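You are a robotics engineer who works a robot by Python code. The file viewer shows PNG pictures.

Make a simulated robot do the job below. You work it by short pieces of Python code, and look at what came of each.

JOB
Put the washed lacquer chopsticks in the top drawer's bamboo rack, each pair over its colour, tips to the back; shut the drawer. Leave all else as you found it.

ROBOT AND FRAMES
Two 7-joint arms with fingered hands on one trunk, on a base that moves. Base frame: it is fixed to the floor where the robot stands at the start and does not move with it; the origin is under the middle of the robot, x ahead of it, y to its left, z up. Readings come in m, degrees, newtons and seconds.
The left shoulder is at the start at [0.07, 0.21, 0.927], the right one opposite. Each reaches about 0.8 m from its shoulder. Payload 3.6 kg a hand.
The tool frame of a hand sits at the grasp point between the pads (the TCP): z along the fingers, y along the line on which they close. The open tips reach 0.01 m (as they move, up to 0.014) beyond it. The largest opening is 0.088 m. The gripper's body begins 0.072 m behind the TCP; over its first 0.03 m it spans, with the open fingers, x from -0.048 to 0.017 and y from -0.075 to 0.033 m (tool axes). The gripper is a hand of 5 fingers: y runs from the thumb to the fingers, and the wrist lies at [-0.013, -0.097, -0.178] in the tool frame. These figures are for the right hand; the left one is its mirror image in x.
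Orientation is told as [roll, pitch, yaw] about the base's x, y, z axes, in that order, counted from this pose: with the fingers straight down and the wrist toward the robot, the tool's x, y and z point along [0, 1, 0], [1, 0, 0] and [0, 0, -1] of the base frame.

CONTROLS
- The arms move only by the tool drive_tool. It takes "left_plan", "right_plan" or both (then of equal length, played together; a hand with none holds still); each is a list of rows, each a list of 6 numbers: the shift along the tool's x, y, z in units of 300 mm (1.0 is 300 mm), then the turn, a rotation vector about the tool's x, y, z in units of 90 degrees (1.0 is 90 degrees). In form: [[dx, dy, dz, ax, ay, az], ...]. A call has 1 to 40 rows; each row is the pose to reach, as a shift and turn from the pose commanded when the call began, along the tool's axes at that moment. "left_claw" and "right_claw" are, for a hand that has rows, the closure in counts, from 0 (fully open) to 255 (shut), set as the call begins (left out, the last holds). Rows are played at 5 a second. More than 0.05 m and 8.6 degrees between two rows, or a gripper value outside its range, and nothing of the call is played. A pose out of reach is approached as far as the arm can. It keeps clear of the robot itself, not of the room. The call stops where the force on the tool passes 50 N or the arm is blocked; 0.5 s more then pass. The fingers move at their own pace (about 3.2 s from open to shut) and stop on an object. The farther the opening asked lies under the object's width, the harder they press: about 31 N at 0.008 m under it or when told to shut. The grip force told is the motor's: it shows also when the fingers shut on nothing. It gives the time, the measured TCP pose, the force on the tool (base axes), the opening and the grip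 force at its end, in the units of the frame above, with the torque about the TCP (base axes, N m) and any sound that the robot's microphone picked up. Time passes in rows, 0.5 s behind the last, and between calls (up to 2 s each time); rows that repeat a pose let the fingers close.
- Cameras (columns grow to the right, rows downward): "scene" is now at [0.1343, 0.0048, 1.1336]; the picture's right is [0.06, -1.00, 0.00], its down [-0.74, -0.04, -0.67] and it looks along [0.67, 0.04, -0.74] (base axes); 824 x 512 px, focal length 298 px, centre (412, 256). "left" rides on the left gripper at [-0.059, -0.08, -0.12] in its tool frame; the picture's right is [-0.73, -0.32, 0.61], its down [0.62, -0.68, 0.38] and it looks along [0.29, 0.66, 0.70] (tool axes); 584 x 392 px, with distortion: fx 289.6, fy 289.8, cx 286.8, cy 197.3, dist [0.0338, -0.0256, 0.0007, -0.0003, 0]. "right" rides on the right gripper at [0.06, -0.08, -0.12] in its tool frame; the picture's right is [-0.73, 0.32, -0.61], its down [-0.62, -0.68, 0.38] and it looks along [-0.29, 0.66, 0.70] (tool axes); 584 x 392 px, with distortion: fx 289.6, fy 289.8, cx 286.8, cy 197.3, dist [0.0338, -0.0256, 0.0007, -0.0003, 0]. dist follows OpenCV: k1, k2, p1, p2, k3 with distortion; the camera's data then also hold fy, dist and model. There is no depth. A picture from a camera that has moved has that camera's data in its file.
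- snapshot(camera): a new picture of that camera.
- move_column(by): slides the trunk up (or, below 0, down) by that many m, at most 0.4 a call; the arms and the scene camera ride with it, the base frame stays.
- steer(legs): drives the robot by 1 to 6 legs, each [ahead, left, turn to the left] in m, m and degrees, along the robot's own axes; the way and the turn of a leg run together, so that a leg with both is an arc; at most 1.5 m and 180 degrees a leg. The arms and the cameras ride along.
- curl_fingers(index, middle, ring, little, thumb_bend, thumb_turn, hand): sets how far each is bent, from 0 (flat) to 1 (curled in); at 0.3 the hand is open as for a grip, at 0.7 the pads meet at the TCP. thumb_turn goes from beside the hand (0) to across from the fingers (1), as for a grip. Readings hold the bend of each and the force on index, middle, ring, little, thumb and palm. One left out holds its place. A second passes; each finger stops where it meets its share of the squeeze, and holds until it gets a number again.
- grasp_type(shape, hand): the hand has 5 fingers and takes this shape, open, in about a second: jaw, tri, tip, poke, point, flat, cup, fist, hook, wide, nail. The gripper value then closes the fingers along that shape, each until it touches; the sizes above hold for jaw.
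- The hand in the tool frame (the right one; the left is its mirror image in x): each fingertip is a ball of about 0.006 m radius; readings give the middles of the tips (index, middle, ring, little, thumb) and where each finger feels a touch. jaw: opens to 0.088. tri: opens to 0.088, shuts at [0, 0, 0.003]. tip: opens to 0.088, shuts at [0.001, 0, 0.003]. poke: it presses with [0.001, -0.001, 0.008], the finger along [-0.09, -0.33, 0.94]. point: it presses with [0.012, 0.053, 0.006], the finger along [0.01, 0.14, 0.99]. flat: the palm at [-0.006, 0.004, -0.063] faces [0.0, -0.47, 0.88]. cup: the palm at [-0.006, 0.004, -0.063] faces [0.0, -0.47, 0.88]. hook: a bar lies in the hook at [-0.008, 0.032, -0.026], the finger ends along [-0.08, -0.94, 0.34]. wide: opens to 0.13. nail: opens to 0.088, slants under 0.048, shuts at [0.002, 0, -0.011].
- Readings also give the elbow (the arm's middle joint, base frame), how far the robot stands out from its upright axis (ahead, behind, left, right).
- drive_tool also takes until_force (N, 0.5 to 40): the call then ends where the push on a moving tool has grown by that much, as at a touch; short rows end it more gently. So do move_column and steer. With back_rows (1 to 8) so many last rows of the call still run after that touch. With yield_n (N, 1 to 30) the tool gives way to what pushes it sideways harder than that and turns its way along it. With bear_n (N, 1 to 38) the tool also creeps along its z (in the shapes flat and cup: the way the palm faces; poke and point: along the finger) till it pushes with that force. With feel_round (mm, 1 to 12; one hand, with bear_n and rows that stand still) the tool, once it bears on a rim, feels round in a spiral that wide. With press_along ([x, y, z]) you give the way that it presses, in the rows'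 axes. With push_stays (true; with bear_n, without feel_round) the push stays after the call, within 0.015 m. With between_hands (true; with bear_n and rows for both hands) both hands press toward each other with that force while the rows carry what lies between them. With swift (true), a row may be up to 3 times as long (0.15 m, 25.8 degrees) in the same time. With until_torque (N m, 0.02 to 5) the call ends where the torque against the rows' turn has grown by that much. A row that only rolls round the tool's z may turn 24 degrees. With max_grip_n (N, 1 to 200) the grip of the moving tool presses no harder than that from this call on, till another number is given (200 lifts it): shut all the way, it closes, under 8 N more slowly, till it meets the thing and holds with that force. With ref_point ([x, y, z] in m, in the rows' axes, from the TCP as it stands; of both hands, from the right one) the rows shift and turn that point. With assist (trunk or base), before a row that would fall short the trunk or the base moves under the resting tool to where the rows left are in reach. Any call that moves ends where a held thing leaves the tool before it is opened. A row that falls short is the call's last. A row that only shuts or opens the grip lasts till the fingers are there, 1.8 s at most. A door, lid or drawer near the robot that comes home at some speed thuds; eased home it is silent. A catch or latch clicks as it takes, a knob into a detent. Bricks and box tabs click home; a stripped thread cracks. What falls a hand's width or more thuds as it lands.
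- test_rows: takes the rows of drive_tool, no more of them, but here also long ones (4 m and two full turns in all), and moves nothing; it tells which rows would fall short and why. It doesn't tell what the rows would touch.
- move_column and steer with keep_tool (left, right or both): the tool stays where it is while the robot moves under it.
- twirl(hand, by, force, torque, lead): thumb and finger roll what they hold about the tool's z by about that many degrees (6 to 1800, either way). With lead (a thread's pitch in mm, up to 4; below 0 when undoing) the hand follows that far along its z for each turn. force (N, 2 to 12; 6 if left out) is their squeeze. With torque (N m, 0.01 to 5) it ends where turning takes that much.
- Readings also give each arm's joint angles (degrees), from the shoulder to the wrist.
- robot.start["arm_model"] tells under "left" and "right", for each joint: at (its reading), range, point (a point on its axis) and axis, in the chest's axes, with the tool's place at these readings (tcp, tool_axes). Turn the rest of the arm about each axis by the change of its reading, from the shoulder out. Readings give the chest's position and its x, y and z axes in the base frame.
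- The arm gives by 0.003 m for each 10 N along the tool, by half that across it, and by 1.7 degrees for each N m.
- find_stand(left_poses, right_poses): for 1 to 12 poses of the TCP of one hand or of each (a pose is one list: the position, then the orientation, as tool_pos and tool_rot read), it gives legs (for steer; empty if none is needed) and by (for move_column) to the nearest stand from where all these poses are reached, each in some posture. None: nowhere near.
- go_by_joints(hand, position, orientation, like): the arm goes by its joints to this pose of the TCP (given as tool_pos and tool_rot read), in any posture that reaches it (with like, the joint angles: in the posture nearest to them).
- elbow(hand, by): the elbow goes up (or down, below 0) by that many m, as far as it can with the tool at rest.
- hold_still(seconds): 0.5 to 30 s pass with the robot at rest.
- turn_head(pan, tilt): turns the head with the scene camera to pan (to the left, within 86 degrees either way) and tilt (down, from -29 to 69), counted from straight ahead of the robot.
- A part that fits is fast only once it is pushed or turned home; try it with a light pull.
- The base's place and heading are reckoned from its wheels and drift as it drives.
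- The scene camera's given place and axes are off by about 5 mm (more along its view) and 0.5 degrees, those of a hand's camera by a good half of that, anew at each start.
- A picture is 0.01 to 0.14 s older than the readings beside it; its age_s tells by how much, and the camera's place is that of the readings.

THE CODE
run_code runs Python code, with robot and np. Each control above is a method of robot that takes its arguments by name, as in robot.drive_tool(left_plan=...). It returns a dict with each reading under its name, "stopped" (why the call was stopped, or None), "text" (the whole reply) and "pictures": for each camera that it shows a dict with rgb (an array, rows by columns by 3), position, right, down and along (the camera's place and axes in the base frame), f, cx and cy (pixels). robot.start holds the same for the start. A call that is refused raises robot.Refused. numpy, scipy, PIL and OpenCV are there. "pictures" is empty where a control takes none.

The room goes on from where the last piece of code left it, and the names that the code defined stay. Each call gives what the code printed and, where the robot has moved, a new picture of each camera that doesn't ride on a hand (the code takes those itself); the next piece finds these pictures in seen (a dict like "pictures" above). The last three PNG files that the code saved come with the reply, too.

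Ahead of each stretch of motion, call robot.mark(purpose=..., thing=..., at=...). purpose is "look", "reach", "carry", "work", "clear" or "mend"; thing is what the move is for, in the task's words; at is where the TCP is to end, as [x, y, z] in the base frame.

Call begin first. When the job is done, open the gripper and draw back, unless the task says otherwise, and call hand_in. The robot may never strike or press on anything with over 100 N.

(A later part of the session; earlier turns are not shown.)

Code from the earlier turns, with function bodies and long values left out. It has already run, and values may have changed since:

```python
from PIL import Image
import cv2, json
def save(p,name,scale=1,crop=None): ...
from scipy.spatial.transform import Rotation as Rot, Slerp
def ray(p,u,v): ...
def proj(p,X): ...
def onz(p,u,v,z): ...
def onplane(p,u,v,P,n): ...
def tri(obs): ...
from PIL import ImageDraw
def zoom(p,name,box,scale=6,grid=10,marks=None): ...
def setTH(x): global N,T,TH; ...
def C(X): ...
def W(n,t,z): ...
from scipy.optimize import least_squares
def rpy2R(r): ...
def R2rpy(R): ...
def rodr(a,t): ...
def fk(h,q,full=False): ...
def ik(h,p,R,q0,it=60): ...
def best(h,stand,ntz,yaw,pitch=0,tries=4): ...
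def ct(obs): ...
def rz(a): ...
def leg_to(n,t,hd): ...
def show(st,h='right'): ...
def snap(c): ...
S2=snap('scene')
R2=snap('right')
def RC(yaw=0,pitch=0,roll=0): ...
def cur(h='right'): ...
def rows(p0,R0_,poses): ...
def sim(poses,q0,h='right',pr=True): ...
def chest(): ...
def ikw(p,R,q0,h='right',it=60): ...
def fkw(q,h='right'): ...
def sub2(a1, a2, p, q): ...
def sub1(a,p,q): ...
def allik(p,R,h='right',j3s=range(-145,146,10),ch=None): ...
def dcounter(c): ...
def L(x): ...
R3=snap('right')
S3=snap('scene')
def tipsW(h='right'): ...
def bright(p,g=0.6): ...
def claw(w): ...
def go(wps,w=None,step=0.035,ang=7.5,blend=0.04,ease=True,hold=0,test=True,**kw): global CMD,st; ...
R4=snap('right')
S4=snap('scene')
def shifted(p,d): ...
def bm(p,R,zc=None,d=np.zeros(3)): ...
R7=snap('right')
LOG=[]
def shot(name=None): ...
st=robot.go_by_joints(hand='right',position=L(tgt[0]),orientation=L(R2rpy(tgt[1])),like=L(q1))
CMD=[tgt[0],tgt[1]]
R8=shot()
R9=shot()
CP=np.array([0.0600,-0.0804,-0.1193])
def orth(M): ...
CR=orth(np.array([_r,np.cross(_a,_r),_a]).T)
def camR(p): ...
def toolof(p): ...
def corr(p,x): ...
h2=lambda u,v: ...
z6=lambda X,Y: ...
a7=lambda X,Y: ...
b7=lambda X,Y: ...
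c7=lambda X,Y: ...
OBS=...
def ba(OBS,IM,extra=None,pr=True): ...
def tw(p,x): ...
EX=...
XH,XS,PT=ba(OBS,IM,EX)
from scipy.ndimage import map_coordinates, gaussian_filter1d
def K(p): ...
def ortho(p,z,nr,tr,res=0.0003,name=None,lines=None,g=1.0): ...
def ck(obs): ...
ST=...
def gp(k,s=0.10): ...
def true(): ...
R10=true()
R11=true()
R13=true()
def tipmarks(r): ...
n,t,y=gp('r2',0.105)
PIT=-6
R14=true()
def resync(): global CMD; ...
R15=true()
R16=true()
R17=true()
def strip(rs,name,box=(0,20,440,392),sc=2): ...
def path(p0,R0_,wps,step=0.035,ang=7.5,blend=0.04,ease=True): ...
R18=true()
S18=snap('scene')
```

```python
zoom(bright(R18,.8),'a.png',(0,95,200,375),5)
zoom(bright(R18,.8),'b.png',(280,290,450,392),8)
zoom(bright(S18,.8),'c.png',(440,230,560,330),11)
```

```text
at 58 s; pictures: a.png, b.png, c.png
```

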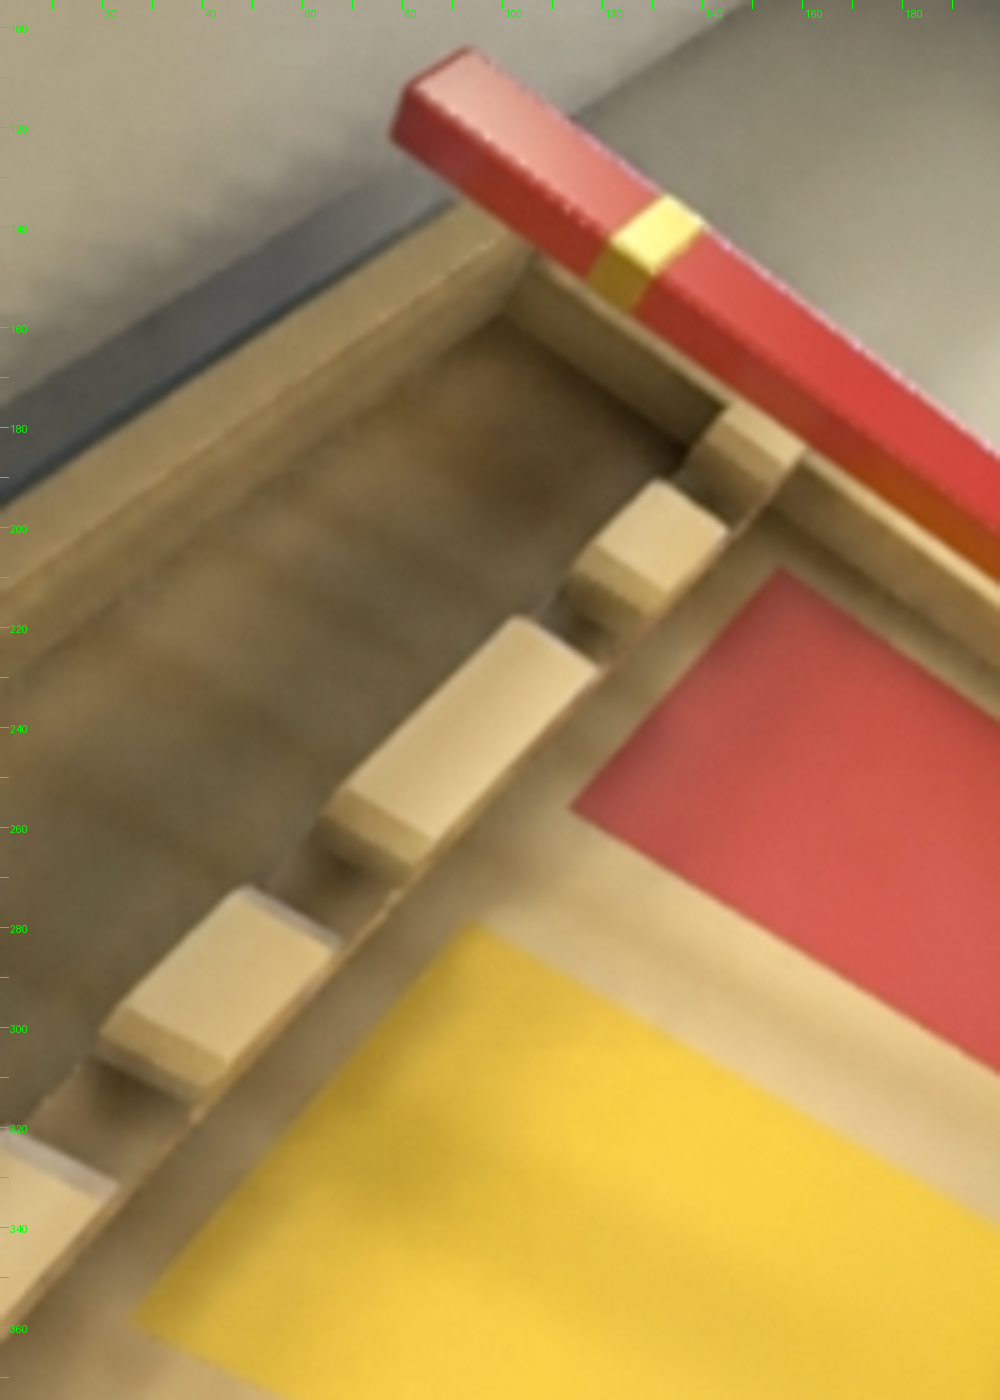

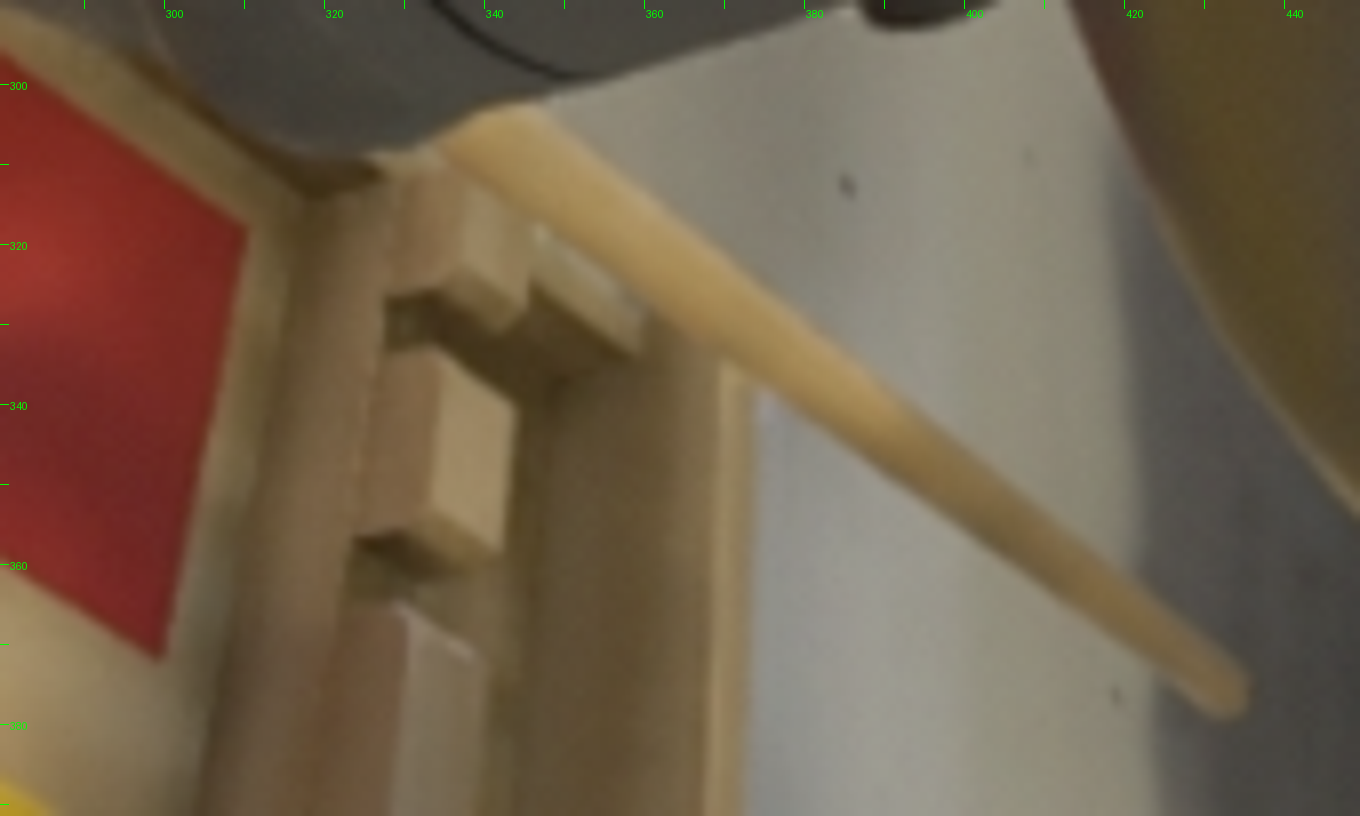

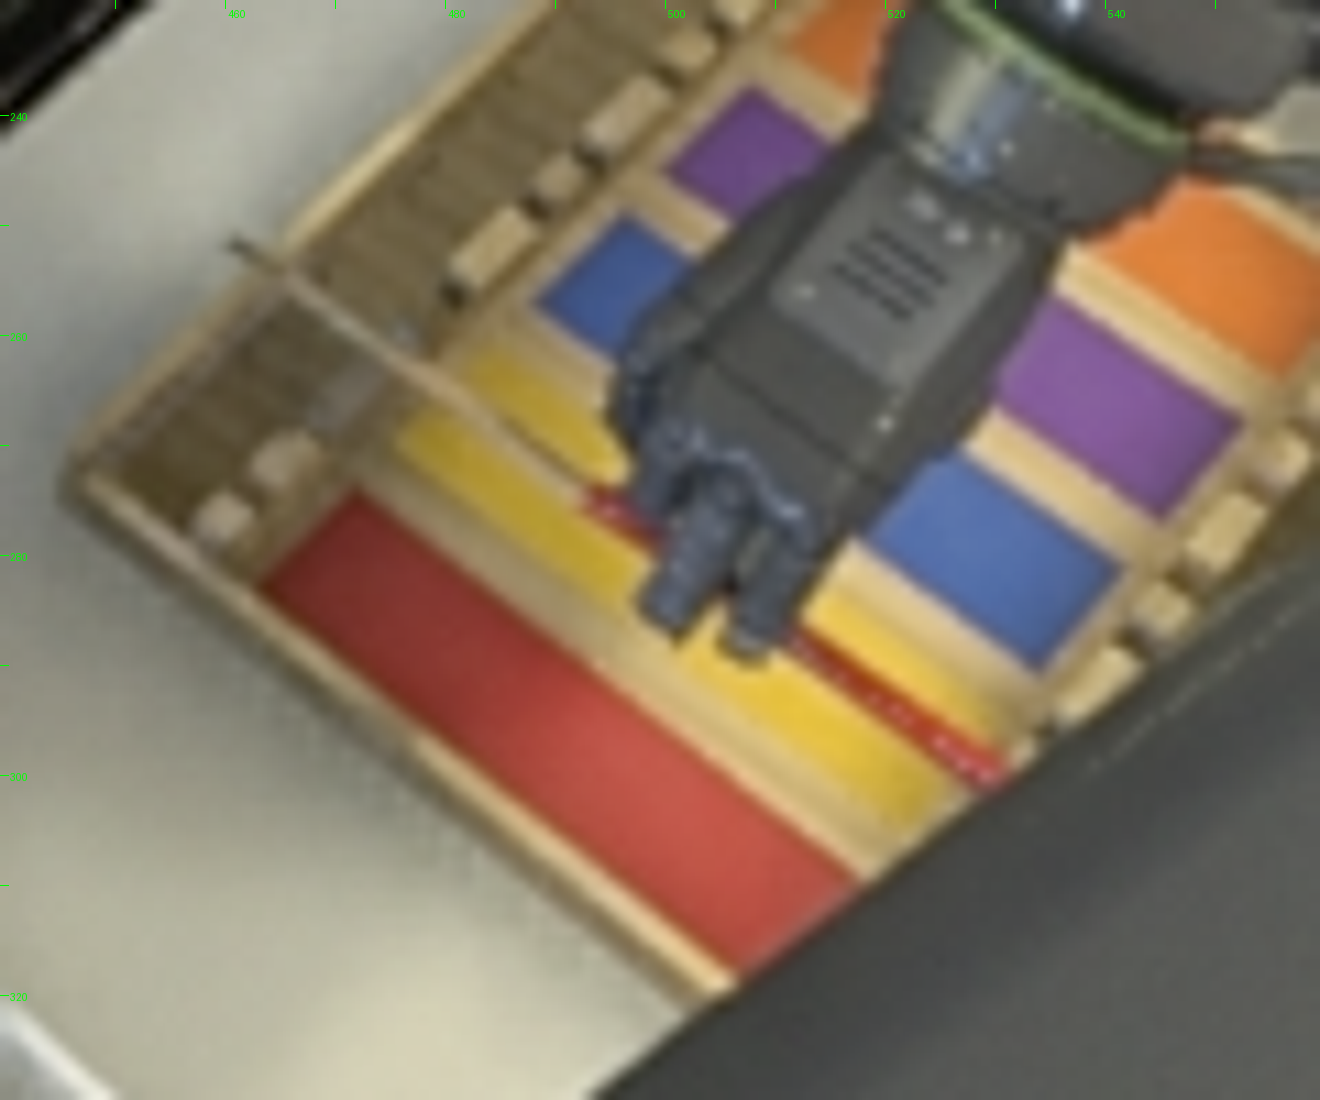

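```python
def fuse(r,p=None,rot=None):
    if p is None:
        if 'st' not in r: return r
        p=np.array(r['st']['right_tool_pos']);rot=r['st']['right_tool_rot']
    p2,R2_=toolof(r);R=orth(rpy2R(rot)+R2_);pp=(p+p2)/2
    q=dict(r);q.pop('st',None);q['position']=pp+R@CP;q['right'],q['down'],q['along']=(R@CR).T;return q
a18=lambda X,Y:(X/5-.5,95+Y/5-.5);b18=lambda X,Y:(280+X/8-.5,290+Y/8-.5);c18=lambda X,Y:(440+X/11-.5,230+Y/11-.5)
RN=['n0','t0','zf','yaw','P','sw','sl','bn','bt','ht','hs','wf','wr','hn','il','iw','gf','gr','ch']
RK0=np.array([0.365,-0.125,0.672,0,0.06,0.022,0.08,0.09,0.005,0.02,0.012,0.007,0.006,0.012,0.13,0.03,0.005,0.004,0.002])
def rloc(k,d):
    k=dict(zip(RN,k))
    if d[0]=='s': _,i,side,end=d;return np.array([end*k['sl'],-i*k['P']+side*k['sw'],0])
    if d[0]=='c': return np.array([d[1]*k['il'],k['iw'],0])
    ty,bar,j,side,e=d;tc=-(j//2)*k['P']+(k['hs'] if j%2==0 else -k['hs']);nn=bar*k['bn']+e*k['bt']
    if ty=='t': return np.array([nn,tc+side*(k['wf'] if bar<0 else k['wr']),k['ht']])
    if ty=='m': return np.array([nn,tc+side*(k['gf'] if bar<0 else k['gr']),k['ht']-k['ch']])
    if ty=='b': return np.array([nn,tc+side*(k['gf'] if bar<0 else k['gr']),k['hn']])
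def rw_(k,l):
    l=np.array(l);c,s=np.cos(k[3]),np.sin(k[3]);return W(k[0]+c*l[0]-s*l[1],k[1]+s*l[0]+c*l[1],k[2]+l[2])
RO=[]
def add(im,f,lst):
    for d,xy in lst: RO.append((im,d,f(*xy)))
add('R18',a18,[(('s',0,1,-1),(782,566)),(('s',0,-1,-1),(567,807)),(('s',1,1,-1),(474,916)),(('s',1,-1,-1),(129,1314)),
 (('t',-1,0,-1,-1),(657,481)),(('t',-1,0,-1,1),(724,533)),(('t',-1,1,1,-1),(591,541)),(('t',-1,1,1,1),(663,594)),(('t',-1,1,-1,-1),(514,619)),(('t',-1,1,-1,1),(594,673)),(('t',-1,2,1,-1),(343,786)),(('t',-1,2,1,1),(437,847)),
 (('t',-1,2,-1,-1),(238,892)),(('t',-1,2,-1,1),(335,953)),(('t',-1,3,1,-1),(123,1005)),(('t',-1,3,1,1),(230,1071)),(('m',-1,3,1,-1),(100,1031)),(('m',-1,3,1,1),(208,1099)),(('m',-1,2,-1,-1),(247,884)),(('m',-1,2,-1,1),(344,943)),(('t',-1,3,-1,1),(107,1199)),(('m',-1,3,-1,1),(122,1185)),(('b',-1,3,1,-1),(83,1063)),(('c',-1),(500,315))])
add('R18',b18,[(('s',0,1,1),(250,227)),(('s',0,-1,1),(163,662)),(('t',1,0,-1,-1),(440,355)),(('t',1,0,-1,1),(516,404)),(('t',1,1,1,-1),(430,510)),(('t',1,1,1,1),(502,550)),(('b',1,1,1,-1),(355,538)),(('b',1,0,1,-1),(385,299)),(('t',1,1,-1,-1),(408,615)),(('t',1,1,-1,1),(480,665))])
add('R7',a7,[(('s',0,1,1),(114,409)),(('s',0,-1,1),(402,508)),(('s',1,1,1),(496,541)),(('s',1,-1,1),(736,624)),(('s',2,1,1),(815,651)),(('s',2,-1,1),(1015,722)),(('s',3,1,1),(1081,744)),(('s',3,-1,1),(1249,802)),(('s',4,1,1),(1307,822)),(('c',1),(190,175))])
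for j,side,re,fr in [(0,-1,(273,292),(251,340)),(1,1,(366,324),(346,371)),(1,-1,(431,353),(411,400)),(2,1,(588,411),(571,457)),(2,-1,(648,436),(631,480)),(3,1,(725,464),(711,508)),(3,-1,(780,486),(766,529)),(4,1,(906,533),(896,574)),(4,-1,(955,553),(945,594)),(5,1,(1016,576),(1008,616)),(5,-1,(1062,595),(1054,635))]:
    add('R7',a7,[(('t',1,j,side,1),re),(('t',1,j,side,-1),fr)])
add('R7',b7,[(('s',0,-1,-1),(467,247)),(('s',1,1,-1),(680,266)),(('s',1,-1,-1),(1192,307)),(('s',2,1,-1),(1357,320))])
add('R7',c7,[(('s',2,-1,-1),(464,349)),(('s',3,1,-1),(599,359)),(('s',3,-1,-1),(933,384)),(('s',4,1,-1),(1044,393)),(('s',4,-1,-1),(1322,413))])
for f,lst in [(b7,[(1,1,(187,317),(127,464)),(1,-1,(379,333),(326,481)),(2,1,(714,360),(670,502)),(2,-1,(884,372),(843,512)),(3,1,(1030,380),(992,517)),(3,-1,(1183,389),(1150,525)),(4,1,(1448,405),(1422,534))]),(c7,[(4,-1,(273,414),(252,537)),(5,1,(390,420),(373,541)),(5,-1,(509,426),(494,547)),(6,1,(721,440),(710,555)),(6,-1,(824,449),(816,560)),(7,1,(918,453),(911,563)),(7,-1,(1011,458),(1006,567)),(8,1,(1183,467),(1180,573)),(8,-1,(1268,474),(1267,576)),(9,1,(1349,479),(1348,580)),(9,-1,(1425,485),(1424,584))])]:
    for j,side,re,fr in lst: add('R7',f,[(('t',-1,j,side,1),re),(('t',-1,j,side,-1),fr)])
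add('S18',c18,[(('s',0,-1,1),(357,487)),(('s',2,1,1),(533,299)),(('s',2,-1,1),(626,212)),(('s',3,1,1),(664,171)),(('s',3,-1,1),(752,84)),(('s',2,1,-1),(1040,674)),(('s',2,-1,-1),(1124,567)),(('s',3,1,-1),(1165,524)),(('s',3,-1,-1),(1245,421))])
IM=dict(R2=fuse(R2,W(0.6655,0.0483,1.1476),[-0.2,0.1,6.4]),R3=fuse(R3,W(0.3952,-0.1341,0.8442),[0.1,-35.7,17.1]),R4=fuse(R4,W(0.492,-0.1346,0.7725),[0.1,-41.8,17.1]),R7=fuse(R7,np.array([0.3807,-0.1126,0.8708]),[0.2,0.4,-2.9]),R8=fuse(R8),R9=fuse(R9),R10=fuse(R10),R11=fuse(R11),R13=fuse(R13),R18=fuse(R18),S2=S2,S3=S3,S4=S4,S18=S18)
# more stick corners, read from the rectified pictures
def fromortho(r,z,n,t): return tuple(proj(K(r),W(n,t,z))[0])
o3=lambda r,X,Y: fromortho(r,0.882,0.87-Y*0.0003,0.40-X*0.0003)
o2=lambda r,X,Y: fromortho(r,0.882,0.72-Y*0.0002,0.32-X*0.0002)
if 'b2e' not in OBS:
    OBS['b2'].update(R10=o3(R10,970,784),R11=o2(R11,1052,426),R13=o2(R13,1052,424))
    OBS['b2e']=dict(R9=o3(R9,483,782),R10=o3(R10,482,785),R11=o2(R11,322,427))
    OBS['y1e']=dict(R9=o3(R9,530,125),R2=o3(R2,529,124),R10=o3(R10,531,122))
    OBS['p1e']=dict(R9=o3(R9,705,393),R2=o3(R2,706,393),R10=o3(R10,707,393))
def ba2():
    names=list(OBS);ims=list(IM);X0=np.array([tri([(K(IM[k]),*uv) for k,uv in OBS[n].items()])[0] for n in names]);nk=len(RN);o=12+nk
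    loc=[d for _,d,_ in RO]
    def cams(x):
        d=x[o+3*len(names):].reshape(-1,6)
        return {k:corr(IM[k],(x[:6] if k[0]=='R' else x[6:12])+d[i]) for i,k in enumerate(ims)},d
    def res(x):
        cs,d=cams(x);X=x[o:o+3*len(names)].reshape(-1,3);r=[];k=x[12:o]
        for im,dd,uv in RO: r+=list((proj(cs[im],rw_(k,rloc(k,dd)))[0]-uv)/0.4)
        for n,Xi in zip(names,X):
            for kk,uv in OBS[n].items(): r+=list((proj(cs[kk],Xi)[0]-uv)/0.3)
        for kk,Xi,uv,sg in EX[:3]: r+=list((proj(cs[kk],Xi)[0]-uv)/sg)
        c9=corr(R9,x[:6])
        for kk,Xi,uv,sg in EX[3:]: r+=list((proj(c9,Xi)[0]-uv)/1.2)
        return np.r_[r,x[:3]/0.003,x[3:6]/0.005,x[6:9]/0.005,x[9:12]/0.009,(d/[7e-4,7e-4,7e-4,2e-3,2e-3,2e-3]).ravel(),(k-RK0)/0.05]
    s=least_squares(res,np.r_[XH,XS,RK0,X0.ravel(),np.zeros(6*len(ims))],loss='soft_l1',x_scale=1e-3,max_nfev=25)
    sd=np.sqrt(np.diag(np.linalg.inv(s.jac.T@s.jac)))
    print('hand',s.x[:6],sd[:6]);print('scene',s.x[6:12],sd[6:12])
    print({n:(round(v*1000,1),round(e*1000,1)) for n,v,e in zip(RN,s.x[12:o].tolist(),sd[12:o].tolist())})
    rr=s.fun[:2*len(RO)].reshape(-1,2)*.4;print('rms',rr.std(),[(RO[i][:2],rr[i].round(1)) for i in np.where(np.abs(rr).max(1)>1.2)[0]])
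    X=s.x[o:o+3*len(names)].reshape(-1,3)
    for j,n in enumerate(names): print(n,C(X[j]),sd[o+3*j+2].round(4),end='; ')
    print();print(dict(zip(ims,(cams(s.x)[1]*1000).round(1).tolist())))
    return s.x[:6],s.x[6:12],s.x[12:o],dict(zip(names,X)),cams(s.x)[0]
XH0,XS0=XH,XS
XH,XS,RK,PT2,CS=ba2()
```

```text
hand [ 0.002   0.0006  0.0047  0.0005 -0.0052 -0.0004] [0.0006 0.0006 0.0011 0.0023 0.0023 0.0017]
scene [-0.0046 -0.0016  0.0035 -0.0039 -0.0026  0.0006] [0.0032 0.003  0.0028 0.004  0.004  0.0028]
{'n0': (364.1, 0.8), 't0': (-125.3, 0.6), 'zf': (671.7, 1.7), 'yaw': (6.2, 2.6), 'P': (59.6, 0.4), 'sw': (21.8, 0.2), 'sl': (79.5, 0.5), 'bn': (91.5, 0.6), 'bt': (4.9, 0.1), 'ht': (25.3, 0.3), 'hs': (12.0, 0.1), 'wf': (6.2, 0.1), 'wr': (5.1, 0.1), 'hn': (15.3, 0.5), 'il': (128.0, 0.9), 'iw': (28.5, 0.4), 'gf': (4.2, 0.1), 'gr': (2.8, 0.3), 'ch': (3.7, 0.6)}
rms 0.41543581438626276 [(('R18', ('t', -1, 3, 1, 1)), array([ 0.3, -1.4])), (('R18', ('b', -1, 3, 1, -1)), array([ 1.9, -2.4]))]
p2 [0.6173 0.0956 0.8844] 0.0013; b2 [0.6345 0.111  0.8842] 0.0013; o2 [0.6643 0.0898 0.8845] 0.0014; o1 [0.7379 0.1019 0.8845] 0.0016; b1 [0.7656 0.1123 0.8838] 0.0017; y1 [0.8331 0.0963 0.884 ] 0.0018; y2 [0.6008 0.1005 0.8851] 0.0013; r2t [0.6855 0.0998 0.8803] 0.0014; p1t [0.7475 0.0841 0.88  ] 0.0016; r1t [0.7804 0.0675 0.8799] 0.0017; o1t [0.7306 0.3518 0.8786] 0.0024; b1t [0.7604 0.3628 0.8773] 0.0024; y1t [0.8304 0.3485 0.8739] 0.0027; speck [ 0.5684 -0.0141  0.8632] 0.0033; hfl [ 0.505  -0.0735  0.7412] 0.0014; hpl [ 0.537  -0.0732  0.7506] 0.0013; rackRL [ 0.4987 -0.0892  0.6944] 0.002; b2e [0.6347 0.2549 0.8822] 0.0025; y1e [0.8293 0.2408 0.884 ] 0.0016; p1e [0.7499 0.1885 0.8837] 0.0014; 
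{'R2': [0.3, 0.5, 0.2, -1.1, 0.9, -1.3], 'R3': [0.4, 0.0, 0.1, 0.2, 0.9, -0.1], 'R4': [-0.4, -0.1, -0.0, -0.1, -0.6, -0.0], 'R7': [0.3, 0.3, 0.2, 0.4, 0.5, 1.0], 'R8': [-0.3, -0.1, -0.8, -0.0, -1.2, 1.1], 'R9': [0.3, -0.1, -0.2, 0.6, 0.5, 0.0], 'R10': [-0.1, 0.2, 0.6, 0.2, -0.2, 0.2], 'R11': [-0.1, -0.1, -0.1, 0.4, -0.1, -0.5], 'R13': [-0.4, -0.2, -0.0, 0.3, -0.6, 0.2], 'R18': [0.2, -0.1, 0.0, -1.4, -0.5, -0.7], 'S2': [-0.1, -0.1, 0.1, 0.3, -0.0, -0.2], 'S3': [0.1, 0.1, -0.0, -0.5, 0.7, 0.2], 'S4': [0.0, -0.0, -0.0, 0.0, 0.2, -0.0], 'S18': [-0.1, -0.0, 0.0, -0.0, -1.1, 0.0]}
at 58 s; pictures: none, as the robot has not moved
```

```python
from scipy.ndimage import binary_dilation
def handmask(r):
    a=r['rgb'].astype(float);m=np.zeros(a.shape[:2],np.uint8)
    cv2.fillPoly(m,[np.array([(584,170),(400,122),(365,130),(295,172),(268,203),(256,235),(262,252),(248,268),(252,290),(296,302),(320,324),(345,312),(410,296),(430,340),(480,392),(584,392)])],1)
    grey=(a.max(2)-a.min(2))/(a.max(2)+10)<0.30
    core=cv2.erode(m,np.ones((25,25),np.uint8))>0
    return binary_dilation((m>0)&grey|core,iterations=3)
def meas(img,uv,nr,search,mask=None,thr=5):
    """returns offset along nr of the strongest colour edge, nan if none"""
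    s=np.arange(-search-2,search+2.01,0.25);tg=np.stack([-nr[:,1],nr[:,0]],1)
    P=uv[:,None,None,:]+s[None,:,None,None]*nr[:,None,None,:]+np.array([-1.5,-.5,.5,1.5])[None,None,:,None]*tg[:,None,None,:]
    pr=np.stack([map_coordinates(img[...,c].astype(float),[P[...,1],P[...,0]],order=1,mode='nearest').mean(2) for c in range(3)],-1)
    g=np.linalg.norm(gaussian_filter1d(pr,2.5,axis=1,order=1),axis=2)*4
    w=np.where(np.abs(s)<=search,np.exp(-(s/search)**2*0.7),0)
    pk=np.zeros_like(g,bool);pk[:,1:-1]=(g[:,1:-1]>=g[:,:-2])&(g[:,1:-1]>=g[:,2:])
    i=np.clip((g*w*pk).argmax(1),1,len(s)-2);k=np.arange(len(uv));a,b,c=g[k,i-1],g[k,i],g[k,i+1]
    o=s[i]+0.25*np.clip(0.5*(a-c)/(a-2*b+c-1e-9),-1,1)
    H,Wd=img.shape[:2];bad=(b<thr)|(np.abs(o)>search)|(uv[:,0]<4)|(uv[:,0]>Wd-5)|(uv[:,1]<4)|(uv[:,1]>H-5)
    if mask is not None: bad|=mask[np.clip(uv[:,1].round().astype(int),0,H-1),np.clip(uv[:,0].round().astype(int),0,Wd-1)]
    return np.where(bad,np.nan,o)
def edgefit(img,model,x0,prior,mask,searches=(6,3,1.5),sig=1.0,thr=5):
    x=np.array(x0,float)
    for se in searches:
        uv,uv2=model(x);tg=uv2-uv;tg/=np.linalg.norm(tg,axis=1)[:,None];nr=np.stack([-tg[:,1],tg[:,0]],1)
        o=meas(img,uv,nr,se,mask,thr);ok=~np.isnan(o);tp=uv+nr*np.nan_to_num(o)[:,None];sc=se/3
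        def res(x):
            e=((model(x)[0]-tp)*nr).sum(1)[ok];return np.r_[np.sign(e)*sc*np.sqrt(np.log1p((e/sc)**2))/sig,prior(x)]
        s=least_squares(res,x,x_scale=1e-3);x=s.x
    e=((model(x)[0]-tp)*nr).sum(1)[ok]
    return x,dict(n=int(ok.sum()),inl=int((np.abs(e)<0.6).sum()),med=round(float(np.median(np.abs(e))),2),sd=np.sqrt(np.diag(np.linalg.inv(s.jac.T@s.jac))),pts=tp[ok])
def toolcam():
    c=dict(R9);c['position']=CP.copy();c['right'],c['down'],c['along']=CR.T;return corr(c,XH)
DIM=np.array([0.0036,0.144,0.25,0.017,0.021,0.0035,0.002])  # half width, handle, length, band from, band to, r0, r1
def stick_edges(B,M,campos,D):
    """B butt centre, M columns (axis, lateral, up)"""
    hw,lh,ll,b0,b1,r0,r1=D;c=M.T@(campos-B);sg=np.sign(c[1]);P=[];Tg=[]
    for s in np.arange(0.003,0.142,0.004):
        if 0.014<s<0.024: continue
        P+=[(s,-sg*hw,hw),(s,sg*hw,-hw)];Tg+=[(1,0,0)]*2
    for s in (0,b0,b1,lh):
        for f in (-.5,0,.5): P+=[(s,f*hw,hw),(s,sg*hw,f*hw)];Tg+=[(0,1,0),(0,0,1)]
    v=np.array([0,-c[2],c[1]]);v/=np.linalg.norm(v)
    for f in np.linspace(0.05,0.95,24):
        s=lh+(ll-lh)*f;r=r0+(r1-r0)*f
        P+=[np.array([s,0,0])+r*v,np.array([s,0,0])-r*v];Tg+=[(1,0,0)]*2
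    u=np.array([0,c[1],c[2]]);u/=np.linalg.norm(u)
    for k in range(3): P.append(np.array([ll,0,0])+u*r1*np.sign(ll-c[0]));Tg.append(v)
    P=np.array(P);Tg=np.array(Tg,float)
    return B+P@M.T,B+(P+0.001*Tg)@M.T
def stick_pose(x,dr):
    # x: s at tool x=0, y, z, yaw, pitch, roll ; dr=+1 tip along +x
    M=Rot.from_rotvec([x[5],x[4],x[3]]).as_matrix()@np.array([[dr,0,0],[0,-dr,0],[0,0,-1.]]).T
    return np.array([0,x[1],x[2]])-M[:,0]*x[0],M
def fit_held(r,dr,x0,pz=0.003,pp=0.0,sz=0.0008,sp=0.01,searches=(6,3,1.5)):
    c=toolcam()
    def model(x):
        a,b=stick_edges(*stick_pose(x,dr),c['position'],DIM);return proj(c,a),proj(c,b)
    pr=lambda x:np.array([(x[2]-pz)/sz,(x[4]-pp)/sp,(x[5]-x0[5])/0.1,(x[0]-x0[0])/0.005])
    return edgefit(r['rgb'],model,x0,pr,handmask(r),searches)
# calibrate the stick's sizes on the picture where it lies on the ribs
c=toolcam();p15,R15_=toolof(fuse(R15))
g=R15_.T@(W(0.6972,0.2446,0.8806)-p15);print(g)
def model(x):
    a,b=stick_edges(*stick_pose(x[:6],-1),c['position'],x[6:]);return proj(c,a),proj(c,b)
x0=np.r_[0.103,g[1],g[2],0,0,0.105,DIM]
x,inf=edgefit(R15['rgb'],model,x0,lambda x:np.r_[(x[2]-g[2])/3e-4,x[4]/0.003,(x[5]-0.105)/0.01,(x[6:]-DIM)/0.003],handmask(R15));print(x,{k:v for k,v in inf.items() if k!='pts'})
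def overlay(r,name,pts,box=(0,60,470,392),sc=3,pts2=None):
    im=Image.fromarray(bright(r,.8)['rgb']).crop(box);im=im.resize((im.width*sc,im.height*sc),Image.BICUBIC);d=ImageDraw.Draw(im)
    for P,col in ((pts,(0,255,255)),(pts2,(0,255,0))):
        if P is None: continue
        for u,v in P:
            X=(u-box[0]+.5)*sc;Y=(v-box[1]+.5)*sc
            if abs(X)<5000 and abs(Y)<5000: d.ellipse([X-1.5,Y-1.5,X+0.5,Y+0.5],fill=col)
    im.save(name)
overlay(R15,'a.png',model(x)[0]);X15=x
```

```text
[-0.0001 -0.0021  0.0022]
[ 0.1033 -0.0023  0.0022 -0.0053  0.0006  0.1051  0.0034  0.144   0.2471
  0.0172  0.0212  0.0036  0.0021] {'n': 105, 'inl': 104, 'med': 0.07, 'sd': array([0.0002, 0.0002, 0.0003, 0.0022, 0.0029, 0.01  , 0.0001, 0.003 ,
       0.001 , 0.0003, 0.0003, 0.0002, 0.0002])}
at 58 s; pictures: a.png
```

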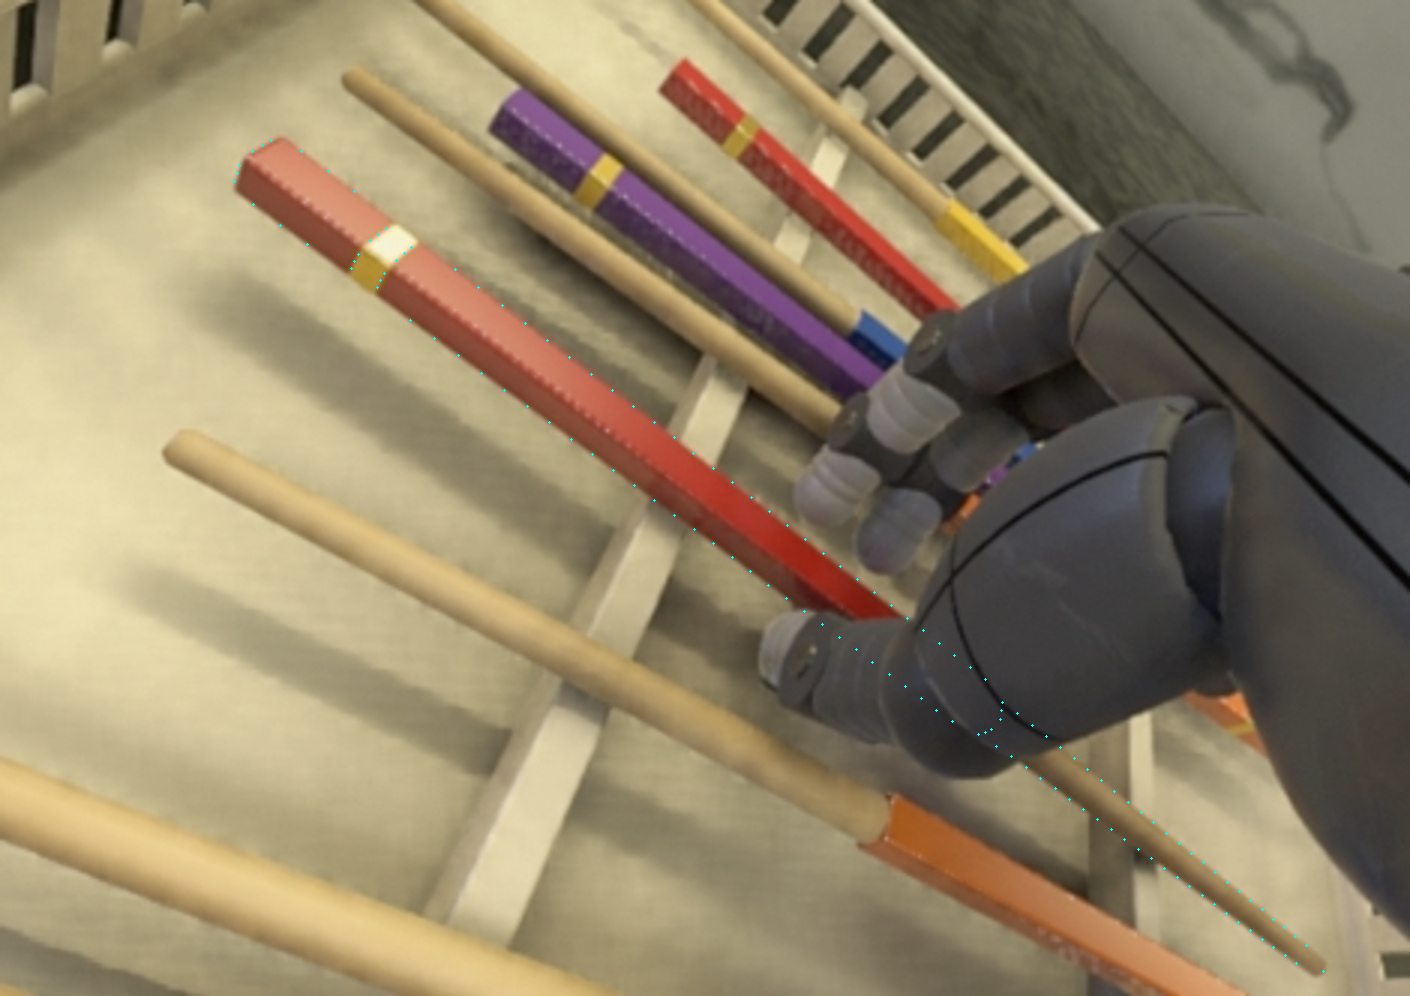

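```python
DIM=X15[6:].copy();DIM[1]=0.1435
for r in (R16,R17,R18):
    x,inf=fit_held(r,-1,[0.1035,-0.0015,0.0022,0,0,0.0],pz=0.0025);print(x,inf['n'],inf['inl'],inf['med'],inf['sd'])
XK=x
def rack_edges(k):
    kk=dict(zip(RN,k));P=[];Tg=[]
    def seg(a,b,d,m=0.1):
        Lg=np.linalg.norm(b-a)
        for f in np.linspace(m,1-m,max(2,int(Lg/d))): P.append(a+(b-a)*f);Tg.append((b-a)/Lg)
    for i in range(5):
        for s in (1,-1):
            seg(rloc(k,('s',i,s,-1)),rloc(k,('s',i,s,1)),0.008,0.03);seg(rloc(k,('s',i,1,s)),rloc(k,('s',i,-1,s)),0.005)
    for bar in (1,-1):
        for j in range(9):
            for e in (1,-1): seg(rloc(k,('t',bar,j,-1,e)),rloc(k,('t',bar,j+1,1,e)),0.003,0.15)
    P=np.array(P);Tg=np.array(Tg)
    return np.array([rw_(k,p) for p in P]),np.array([rw_(k,p) for p in P+0.001*Tg])
RE=rack_edges(RK)
def rack_local(X):
    c=C(X)-RK[:3];cs,sn=np.cos(RK[3]),np.sin(RK[3]);return np.array([cs*c[0]+sn*c[1],-sn*c[0]+cs*c[1],c[2]])
def notch_t(j): return -(j//2)*RK[4]+(RK[10] if j%2==0 else -RK[10])
PLACED=[]
def fit_rack(r,xs=None,dr=1):
    f=fuse(r);p0,R0_=toolof(f);m=handmask(r).astype(np.uint8);tc=toolcam()
    def bar(c,A,B,wd):
        uv=proj(c,[A+(B-A)*s for s in np.linspace(0,1,12)]);cv2.polylines(m,[np.clip(uv,-3000,3000).astype(np.int32)],False,1,wd)
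    if xs is not None:
        B,M=stick_pose(xs,dr);bar(tc,B,B+M[:,0]*0.25,30)
    for j in PLACED: bar(K(f),rw_(RK,[-.125,notch_t(j),0.019]),rw_(RK,[.125,notch_t(j),0.019]),24)
    def pose(x): return p0+x[:3],Rot.from_rotvec(x[3:]).as_matrix()@R0_
    def prj(X,x): p,R=pose(x);return proj(tc,(X-p)@R)
    d=(RE[0]-p0)@R0_-tc['position'];vis=(d@tc['along'])/np.linalg.norm(d,axis=1)>0.6
    model=lambda x:(prj(RE[0][vis],x),prj(RE[1][vis],x))
    x,inf=edgefit(r['rgb'],model,np.zeros(6),lambda x:x/[.002,.002,.002,.004,.004,.004],m>0,(6,3,1.5),thr=3)
    inf['uv']=model(x)[0];return pose(x),x,inf
def stick_in_rack(p,R,xs,dr,j,pr=True):
    B,M=stick_pose(xs,dr);a=rack_local(p+R@B);b=rack_local(p+R@(B+M[:,0]*DIM[2]))
    at=lambda n:a+(b-a)*(n-a[0])/(b[0]-a[0]);f=at(-RK[7]);g=at(RK[7]);up=C(R@M[:,2])
    if pr: print('mm: mid n %.1f | front dt %.1f h %.1f | rear dt %.1f h %.1f | roll %.1f'%((a[0]+b[0])*500,(f[1]-notch_t(j))*1e3,f[2]*1e3,(g[1]-notch_t(j))*1e3,g[2]*1e3,np.degrees(np.arctan2(up[1],up[2]))))
    return a,b
def want(p,R,xs,dr,j,h,hr=None,dn=0):
    """tool pose (smallest change from p,R) that puts the stick's axis over notch j at height h"""
    B,M=stick_pose(xs,dr);mid=B+M[:,0]*DIM[2]/2;hr=h if hr is None else hr
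    A=rw_(RK,[-RK[7]+dn,notch_t(j),h]);Bq=rw_(RK,[RK[7]+dn,notch_t(j),hr]);d=(Bq-A)/np.linalg.norm(Bq-A);a=R@M[:,0]
    cr=np.cross(a,d);Rn=Rot.from_rotvec(cr/np.linalg.norm(cr)*np.arctan2(np.linalg.norm(cr),a@d)).as_matrix()@R
    return (A+Bq)/2-Rn@mid,Rn
(p,R),x,inf=fit_rack(R18,XK,-1);print(x,inf['n'],inf['inl'],inf['med'],inf['sd']);stick_in_rack(p,R,XK,-1,1)
def spts(xs,dr): c=toolcam();return proj(c,stick_edges(*stick_pose(xs,dr),c['position'],DIM)[0])
overlay(R18,'a.png',inf['uv'],pts2=spts(XK,-1))
B,M=stick_pose(XK,-1);print('scene tip',proj(K(S18),p+R@(B+M[:,0]*DIM[2])),c18(228,242))
```

```text
[ 0.1031 -0.0013  0.0024 -0.0068  0.0003  0.0275] 104 101 0.07 [0.0002 0.0003 0.0005 0.0029 0.0044 0.0635]
[ 0.1034 -0.0019  0.002   0.0097 -0.0044  0.0243] 103 92 0.12 [0.0003 0.0003 0.0005 0.0032 0.0045 0.0636]
[ 0.1031 -0.0016  0.0026 -0.0111  0.0039 -0.0141] 97 88 0.17 [0.0003 0.0005 0.0007 0.0049 0.0078 0.0578]
[ 0.0001  0.0002 -0.0003  0.0006 -0.0022  0.0001] 124 122 0.09 [0.0003 0.0003 0.0003 0.0036 0.0028 0.0015]
mm: mid n 0.6 | front dt -1.1 h 82.5 | rear dt -0.9 h 83.8 | roll -6.8
scene tip [[461.9397 250.4555]] (460.22727272727275, 251.5)
at 58 s; pictures: a.png
```

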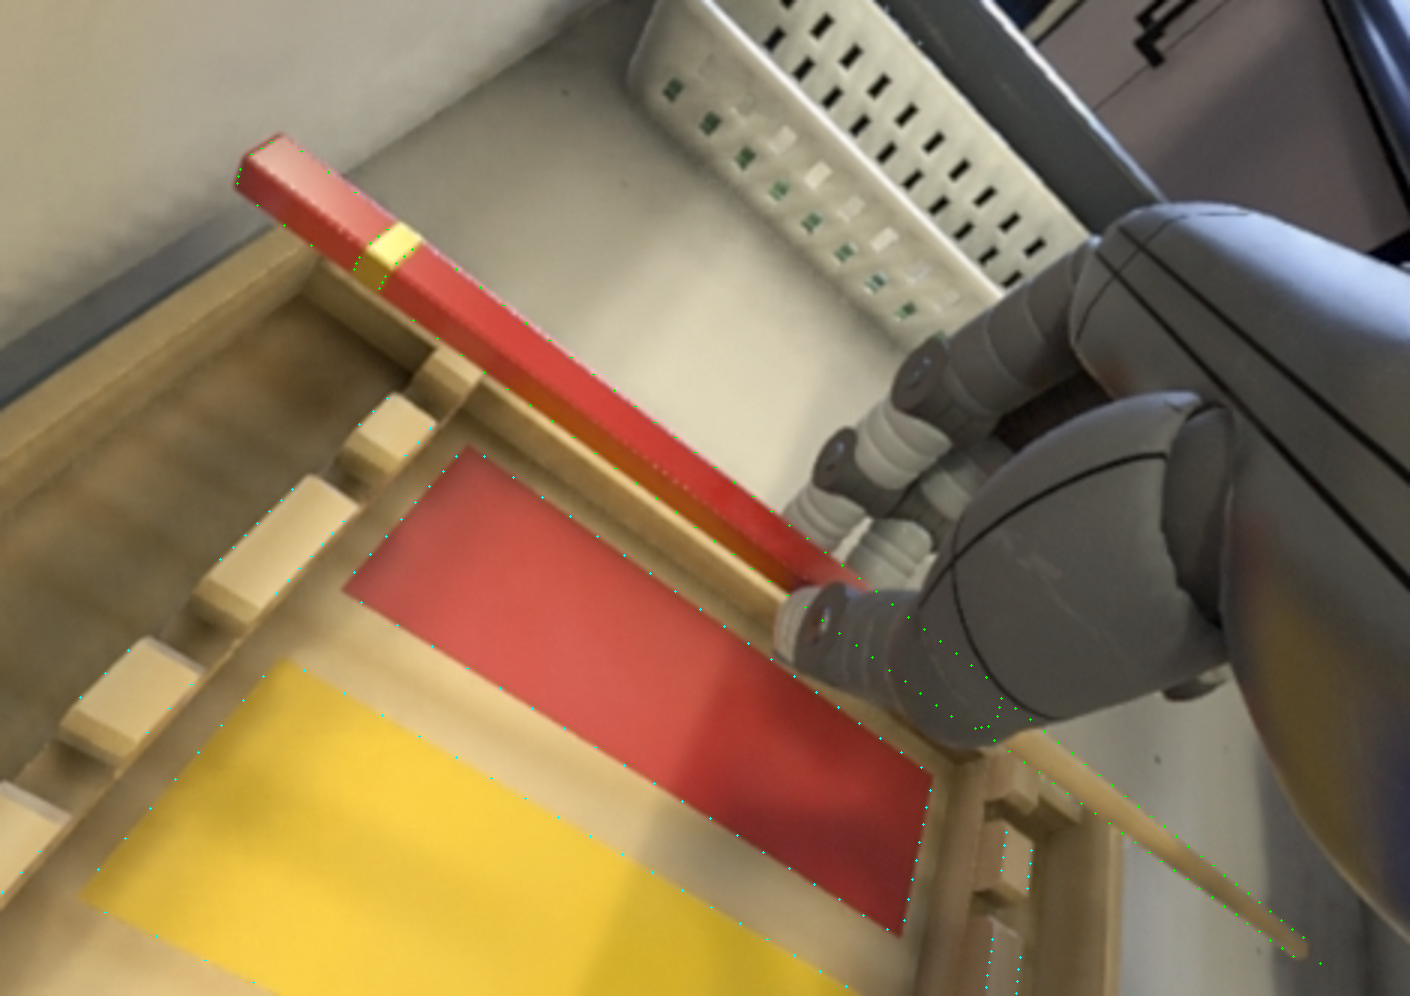

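```python
def stick_edges(B,M,campos,D):
    hw,lh,ll,b0,b1,r0,r1=D;c=M.T@(campos-B);sg=np.sign(c[1]);P=[];Tg=[]
    for s in np.arange(0.003,0.142,0.004):
        if 0.014<s<0.024: continue
        P+=[(s,-sg*hw,hw),(s,sg*hw,-hw)];Tg+=[(1,0,0)]*2
    for s in list(np.arange(0.006,0.142,0.012))+[0.0185,0.0195]: P.append((s,sg*hw,hw));Tg.append((1,0,0))
    for s in (0,b0,b1,lh):
        for f in (-.5,0,.5): P+=[(s,f*hw,hw),(s,sg*hw,f*hw)];Tg+=[(0,1,0),(0,0,1)]
    v=np.array([0,-c[2],c[1]]);v/=np.linalg.norm(v)
    for f in np.linspace(0.05,0.9,24):
        s=lh+(ll-lh)*f;r=r0+(r1-r0)*f
        P+=[np.array([s,0,0])+r*v,np.array([s,0,0])-r*v];Tg+=[(1,0,0)]*2
    u=np.array([0,c[1],c[2]]);u/=np.linalg.norm(u)
    for k in range(6): P.append(np.array([ll,0,0])+u*r1*np.sign(ll-c[0]));Tg.append(v)
    P=np.array(P);Tg=np.array(Tg,float)
    return B+P@M.T,B+(P+0.001*Tg)@M.T
def fit_held(r,dr,s0,pz=0.003,sz=0.0015,pr=True):
    c=toolcam();m=handmask(r);tch=r['st'].get('right_touch');py=None
    if tch and all(tch[i] for i in (0,1,4)): py=((tch[0][1]+tch[1][1])/2+tch[4][1])/2
    def model(x):
        a,b=stick_edges(*stick_pose(x,dr),c['position'],DIM);return proj(c,a),proj(c,b)
    prior=lambda x:np.array([(x[2]-pz)/sz,x[4]/0.05,x[5]/0.15,(x[0]-s0)/0.005,0 if py is None else (x[1]-py)/0.0007])
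    res=[]
    for pt in (-0.04,0,0.04):
        for yw in (-0.035,0,0.035):
            x,inf=edgefit(r['rgb'],model,[s0,py or 0,pz,yw-0.67*pt,pt,0],prior,m,(6,4,2,1.2));res.append((inf['inl']-10*inf['med'],x,inf))
    res.sort(key=lambda a:-a[0]);_,x,inf=res[0]
    if pr: print('held s,y,z mm',(x[:3]*1e3).round(1),'yaw,pitch,roll deg',np.degrees(x[3:]).round(2),'py',py,inf['n'],inf['inl'],inf['med'],'| next',[(round(a[0]),np.degrees(a[1][4]).round(1).item()) for a in res[1:4]])
    return x
for r in (R16,R17,R18): XK=fit_held(r,-1,0.1035)
stick_in_rack(p,R,XK,-1,1)
B,M=stick_pose(XK,-1);print('scene tip',proj(K(S18),p+R@(B+M[:,0]*DIM[2])),c18(228,242),spts(XK,-1)[-1])
```

```text
held s,y,z mm [103.2  -1.2   2.5] yaw,pitch,roll deg [-0.33 -0.06  4.9 ] py -0.0012499999999999998 116 110 0.08 | next [(109, -0.1), (109, -0.1), (109, -0.1)]
held s,y,z mm [103.8  -1.5   2.5] yaw,pitch,roll deg [ 0.83 -0.58  5.12] py -0.001375 116 104 0.12 | next [(96, 1.2), (96, 1.2), (96, 1.2)]
held s,y,z mm [103.   -1.1   3.2] yaw,pitch,roll deg [-1.29  1.24  2.34] py -0.0013999999999999998 112 104 0.14 | next [(101, 1.2), (101, 1.2), (101, 1.2)]
mm: mid n 0.8 | front dt -1.5 h 83.1 | rear dt 1.0 h 81.3 | roll -3.6
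scene tip [[461.1915 251.5523]] (460.22727272727275, 251.5) [435.0468 377.3635]
at 58 s; pictures: none, as the robot has not moved
```

```python
def look(dr,s0,j,name='a.png',pz=0.003):
    r=shot();xs=fit_held(r,dr,s0,pz);(p,R),x,inf=fit_rack(r,xs,dr);print('rack fit',(x*1e3).round(1),inf['n'],inf['inl'],inf['med'],'pose-cmd',(C(p-CMD[0])*1e3).round(1));stick_in_rack(p,R,xs,dr,j)
    if name: overlay(r,name,inf['uv'],pts2=spts(xs,dr))
    return p,R,xs
CMD=[p,R];tg=want(p,R,XK,-1,1,0.032);print(C(tg[0]),R2rpy(tg[1]))
go([tg],step=0.012,ease=2)
p,R,XK=look(-1,0.103,1);S19=snap('scene')
B,M=stick_pose(XK,-1)
zoom(bright(S19,.8),'c.png',(440,245,530,325),11,marks=list(proj(K(S19),[p+R@(B+M[:,0]*s) for s in np.linspace(0,DIM[2],12)]))+list(proj(K(S19),[rw_(RK,rloc(RK,('s',i,s,1))) for i in range(3) for s in (1,-1)])))
```

```text
[ 0.3436 -0.1366  0.707 ] [ -1.1317  -5.9938 106.285 ]
t 60.8 stopped None | C [ 0.3423 -0.1338  0.7089] rot [-0.8, -5.7, 106.5] F [-0.5, 0.5, 0.0] gap 0.0026 grip 5.2 ff [2.5, 2.7, 0.0, 0.0, 5.1, 0.1] q [36.2, 68.9, -99.5, 65.9, 151.8, -55.7, -148.6] elbow [ 0.228  -0.1755  1.1279] chest [0.0695, 0.3627, 1.2439]
    right_touch [[0.0085, 0.0023, 0.0033], [-0.0074, 0.0021, 0.0027], None, None, [0.0001, -0.0042, 0.0035]]
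    right joints allow a turn about the tool's z of [130.0, -90.0]
   err [-0.0012  0.0028  0.0019]
held s,y,z mm [103.3  -1.3   2.6] yaw,pitch,roll deg [0.03 1.36 1.49] py -0.001 109 93 0.3 | next [(89, 1.4), (89, 1.4), (89, 1.4)]
rack fit [ 1.   0.7 -0.   0.7 -1.7  1. ] 84 84 0.15 pose-cmd [0.3 3.3 1.2]
mm: mid n 0.1 | front dt 4.3 h 34.4 | rear dt 1.1 h 32.9 | roll -4.2
at 61 s; pictures: scene, a.png, c.png
```

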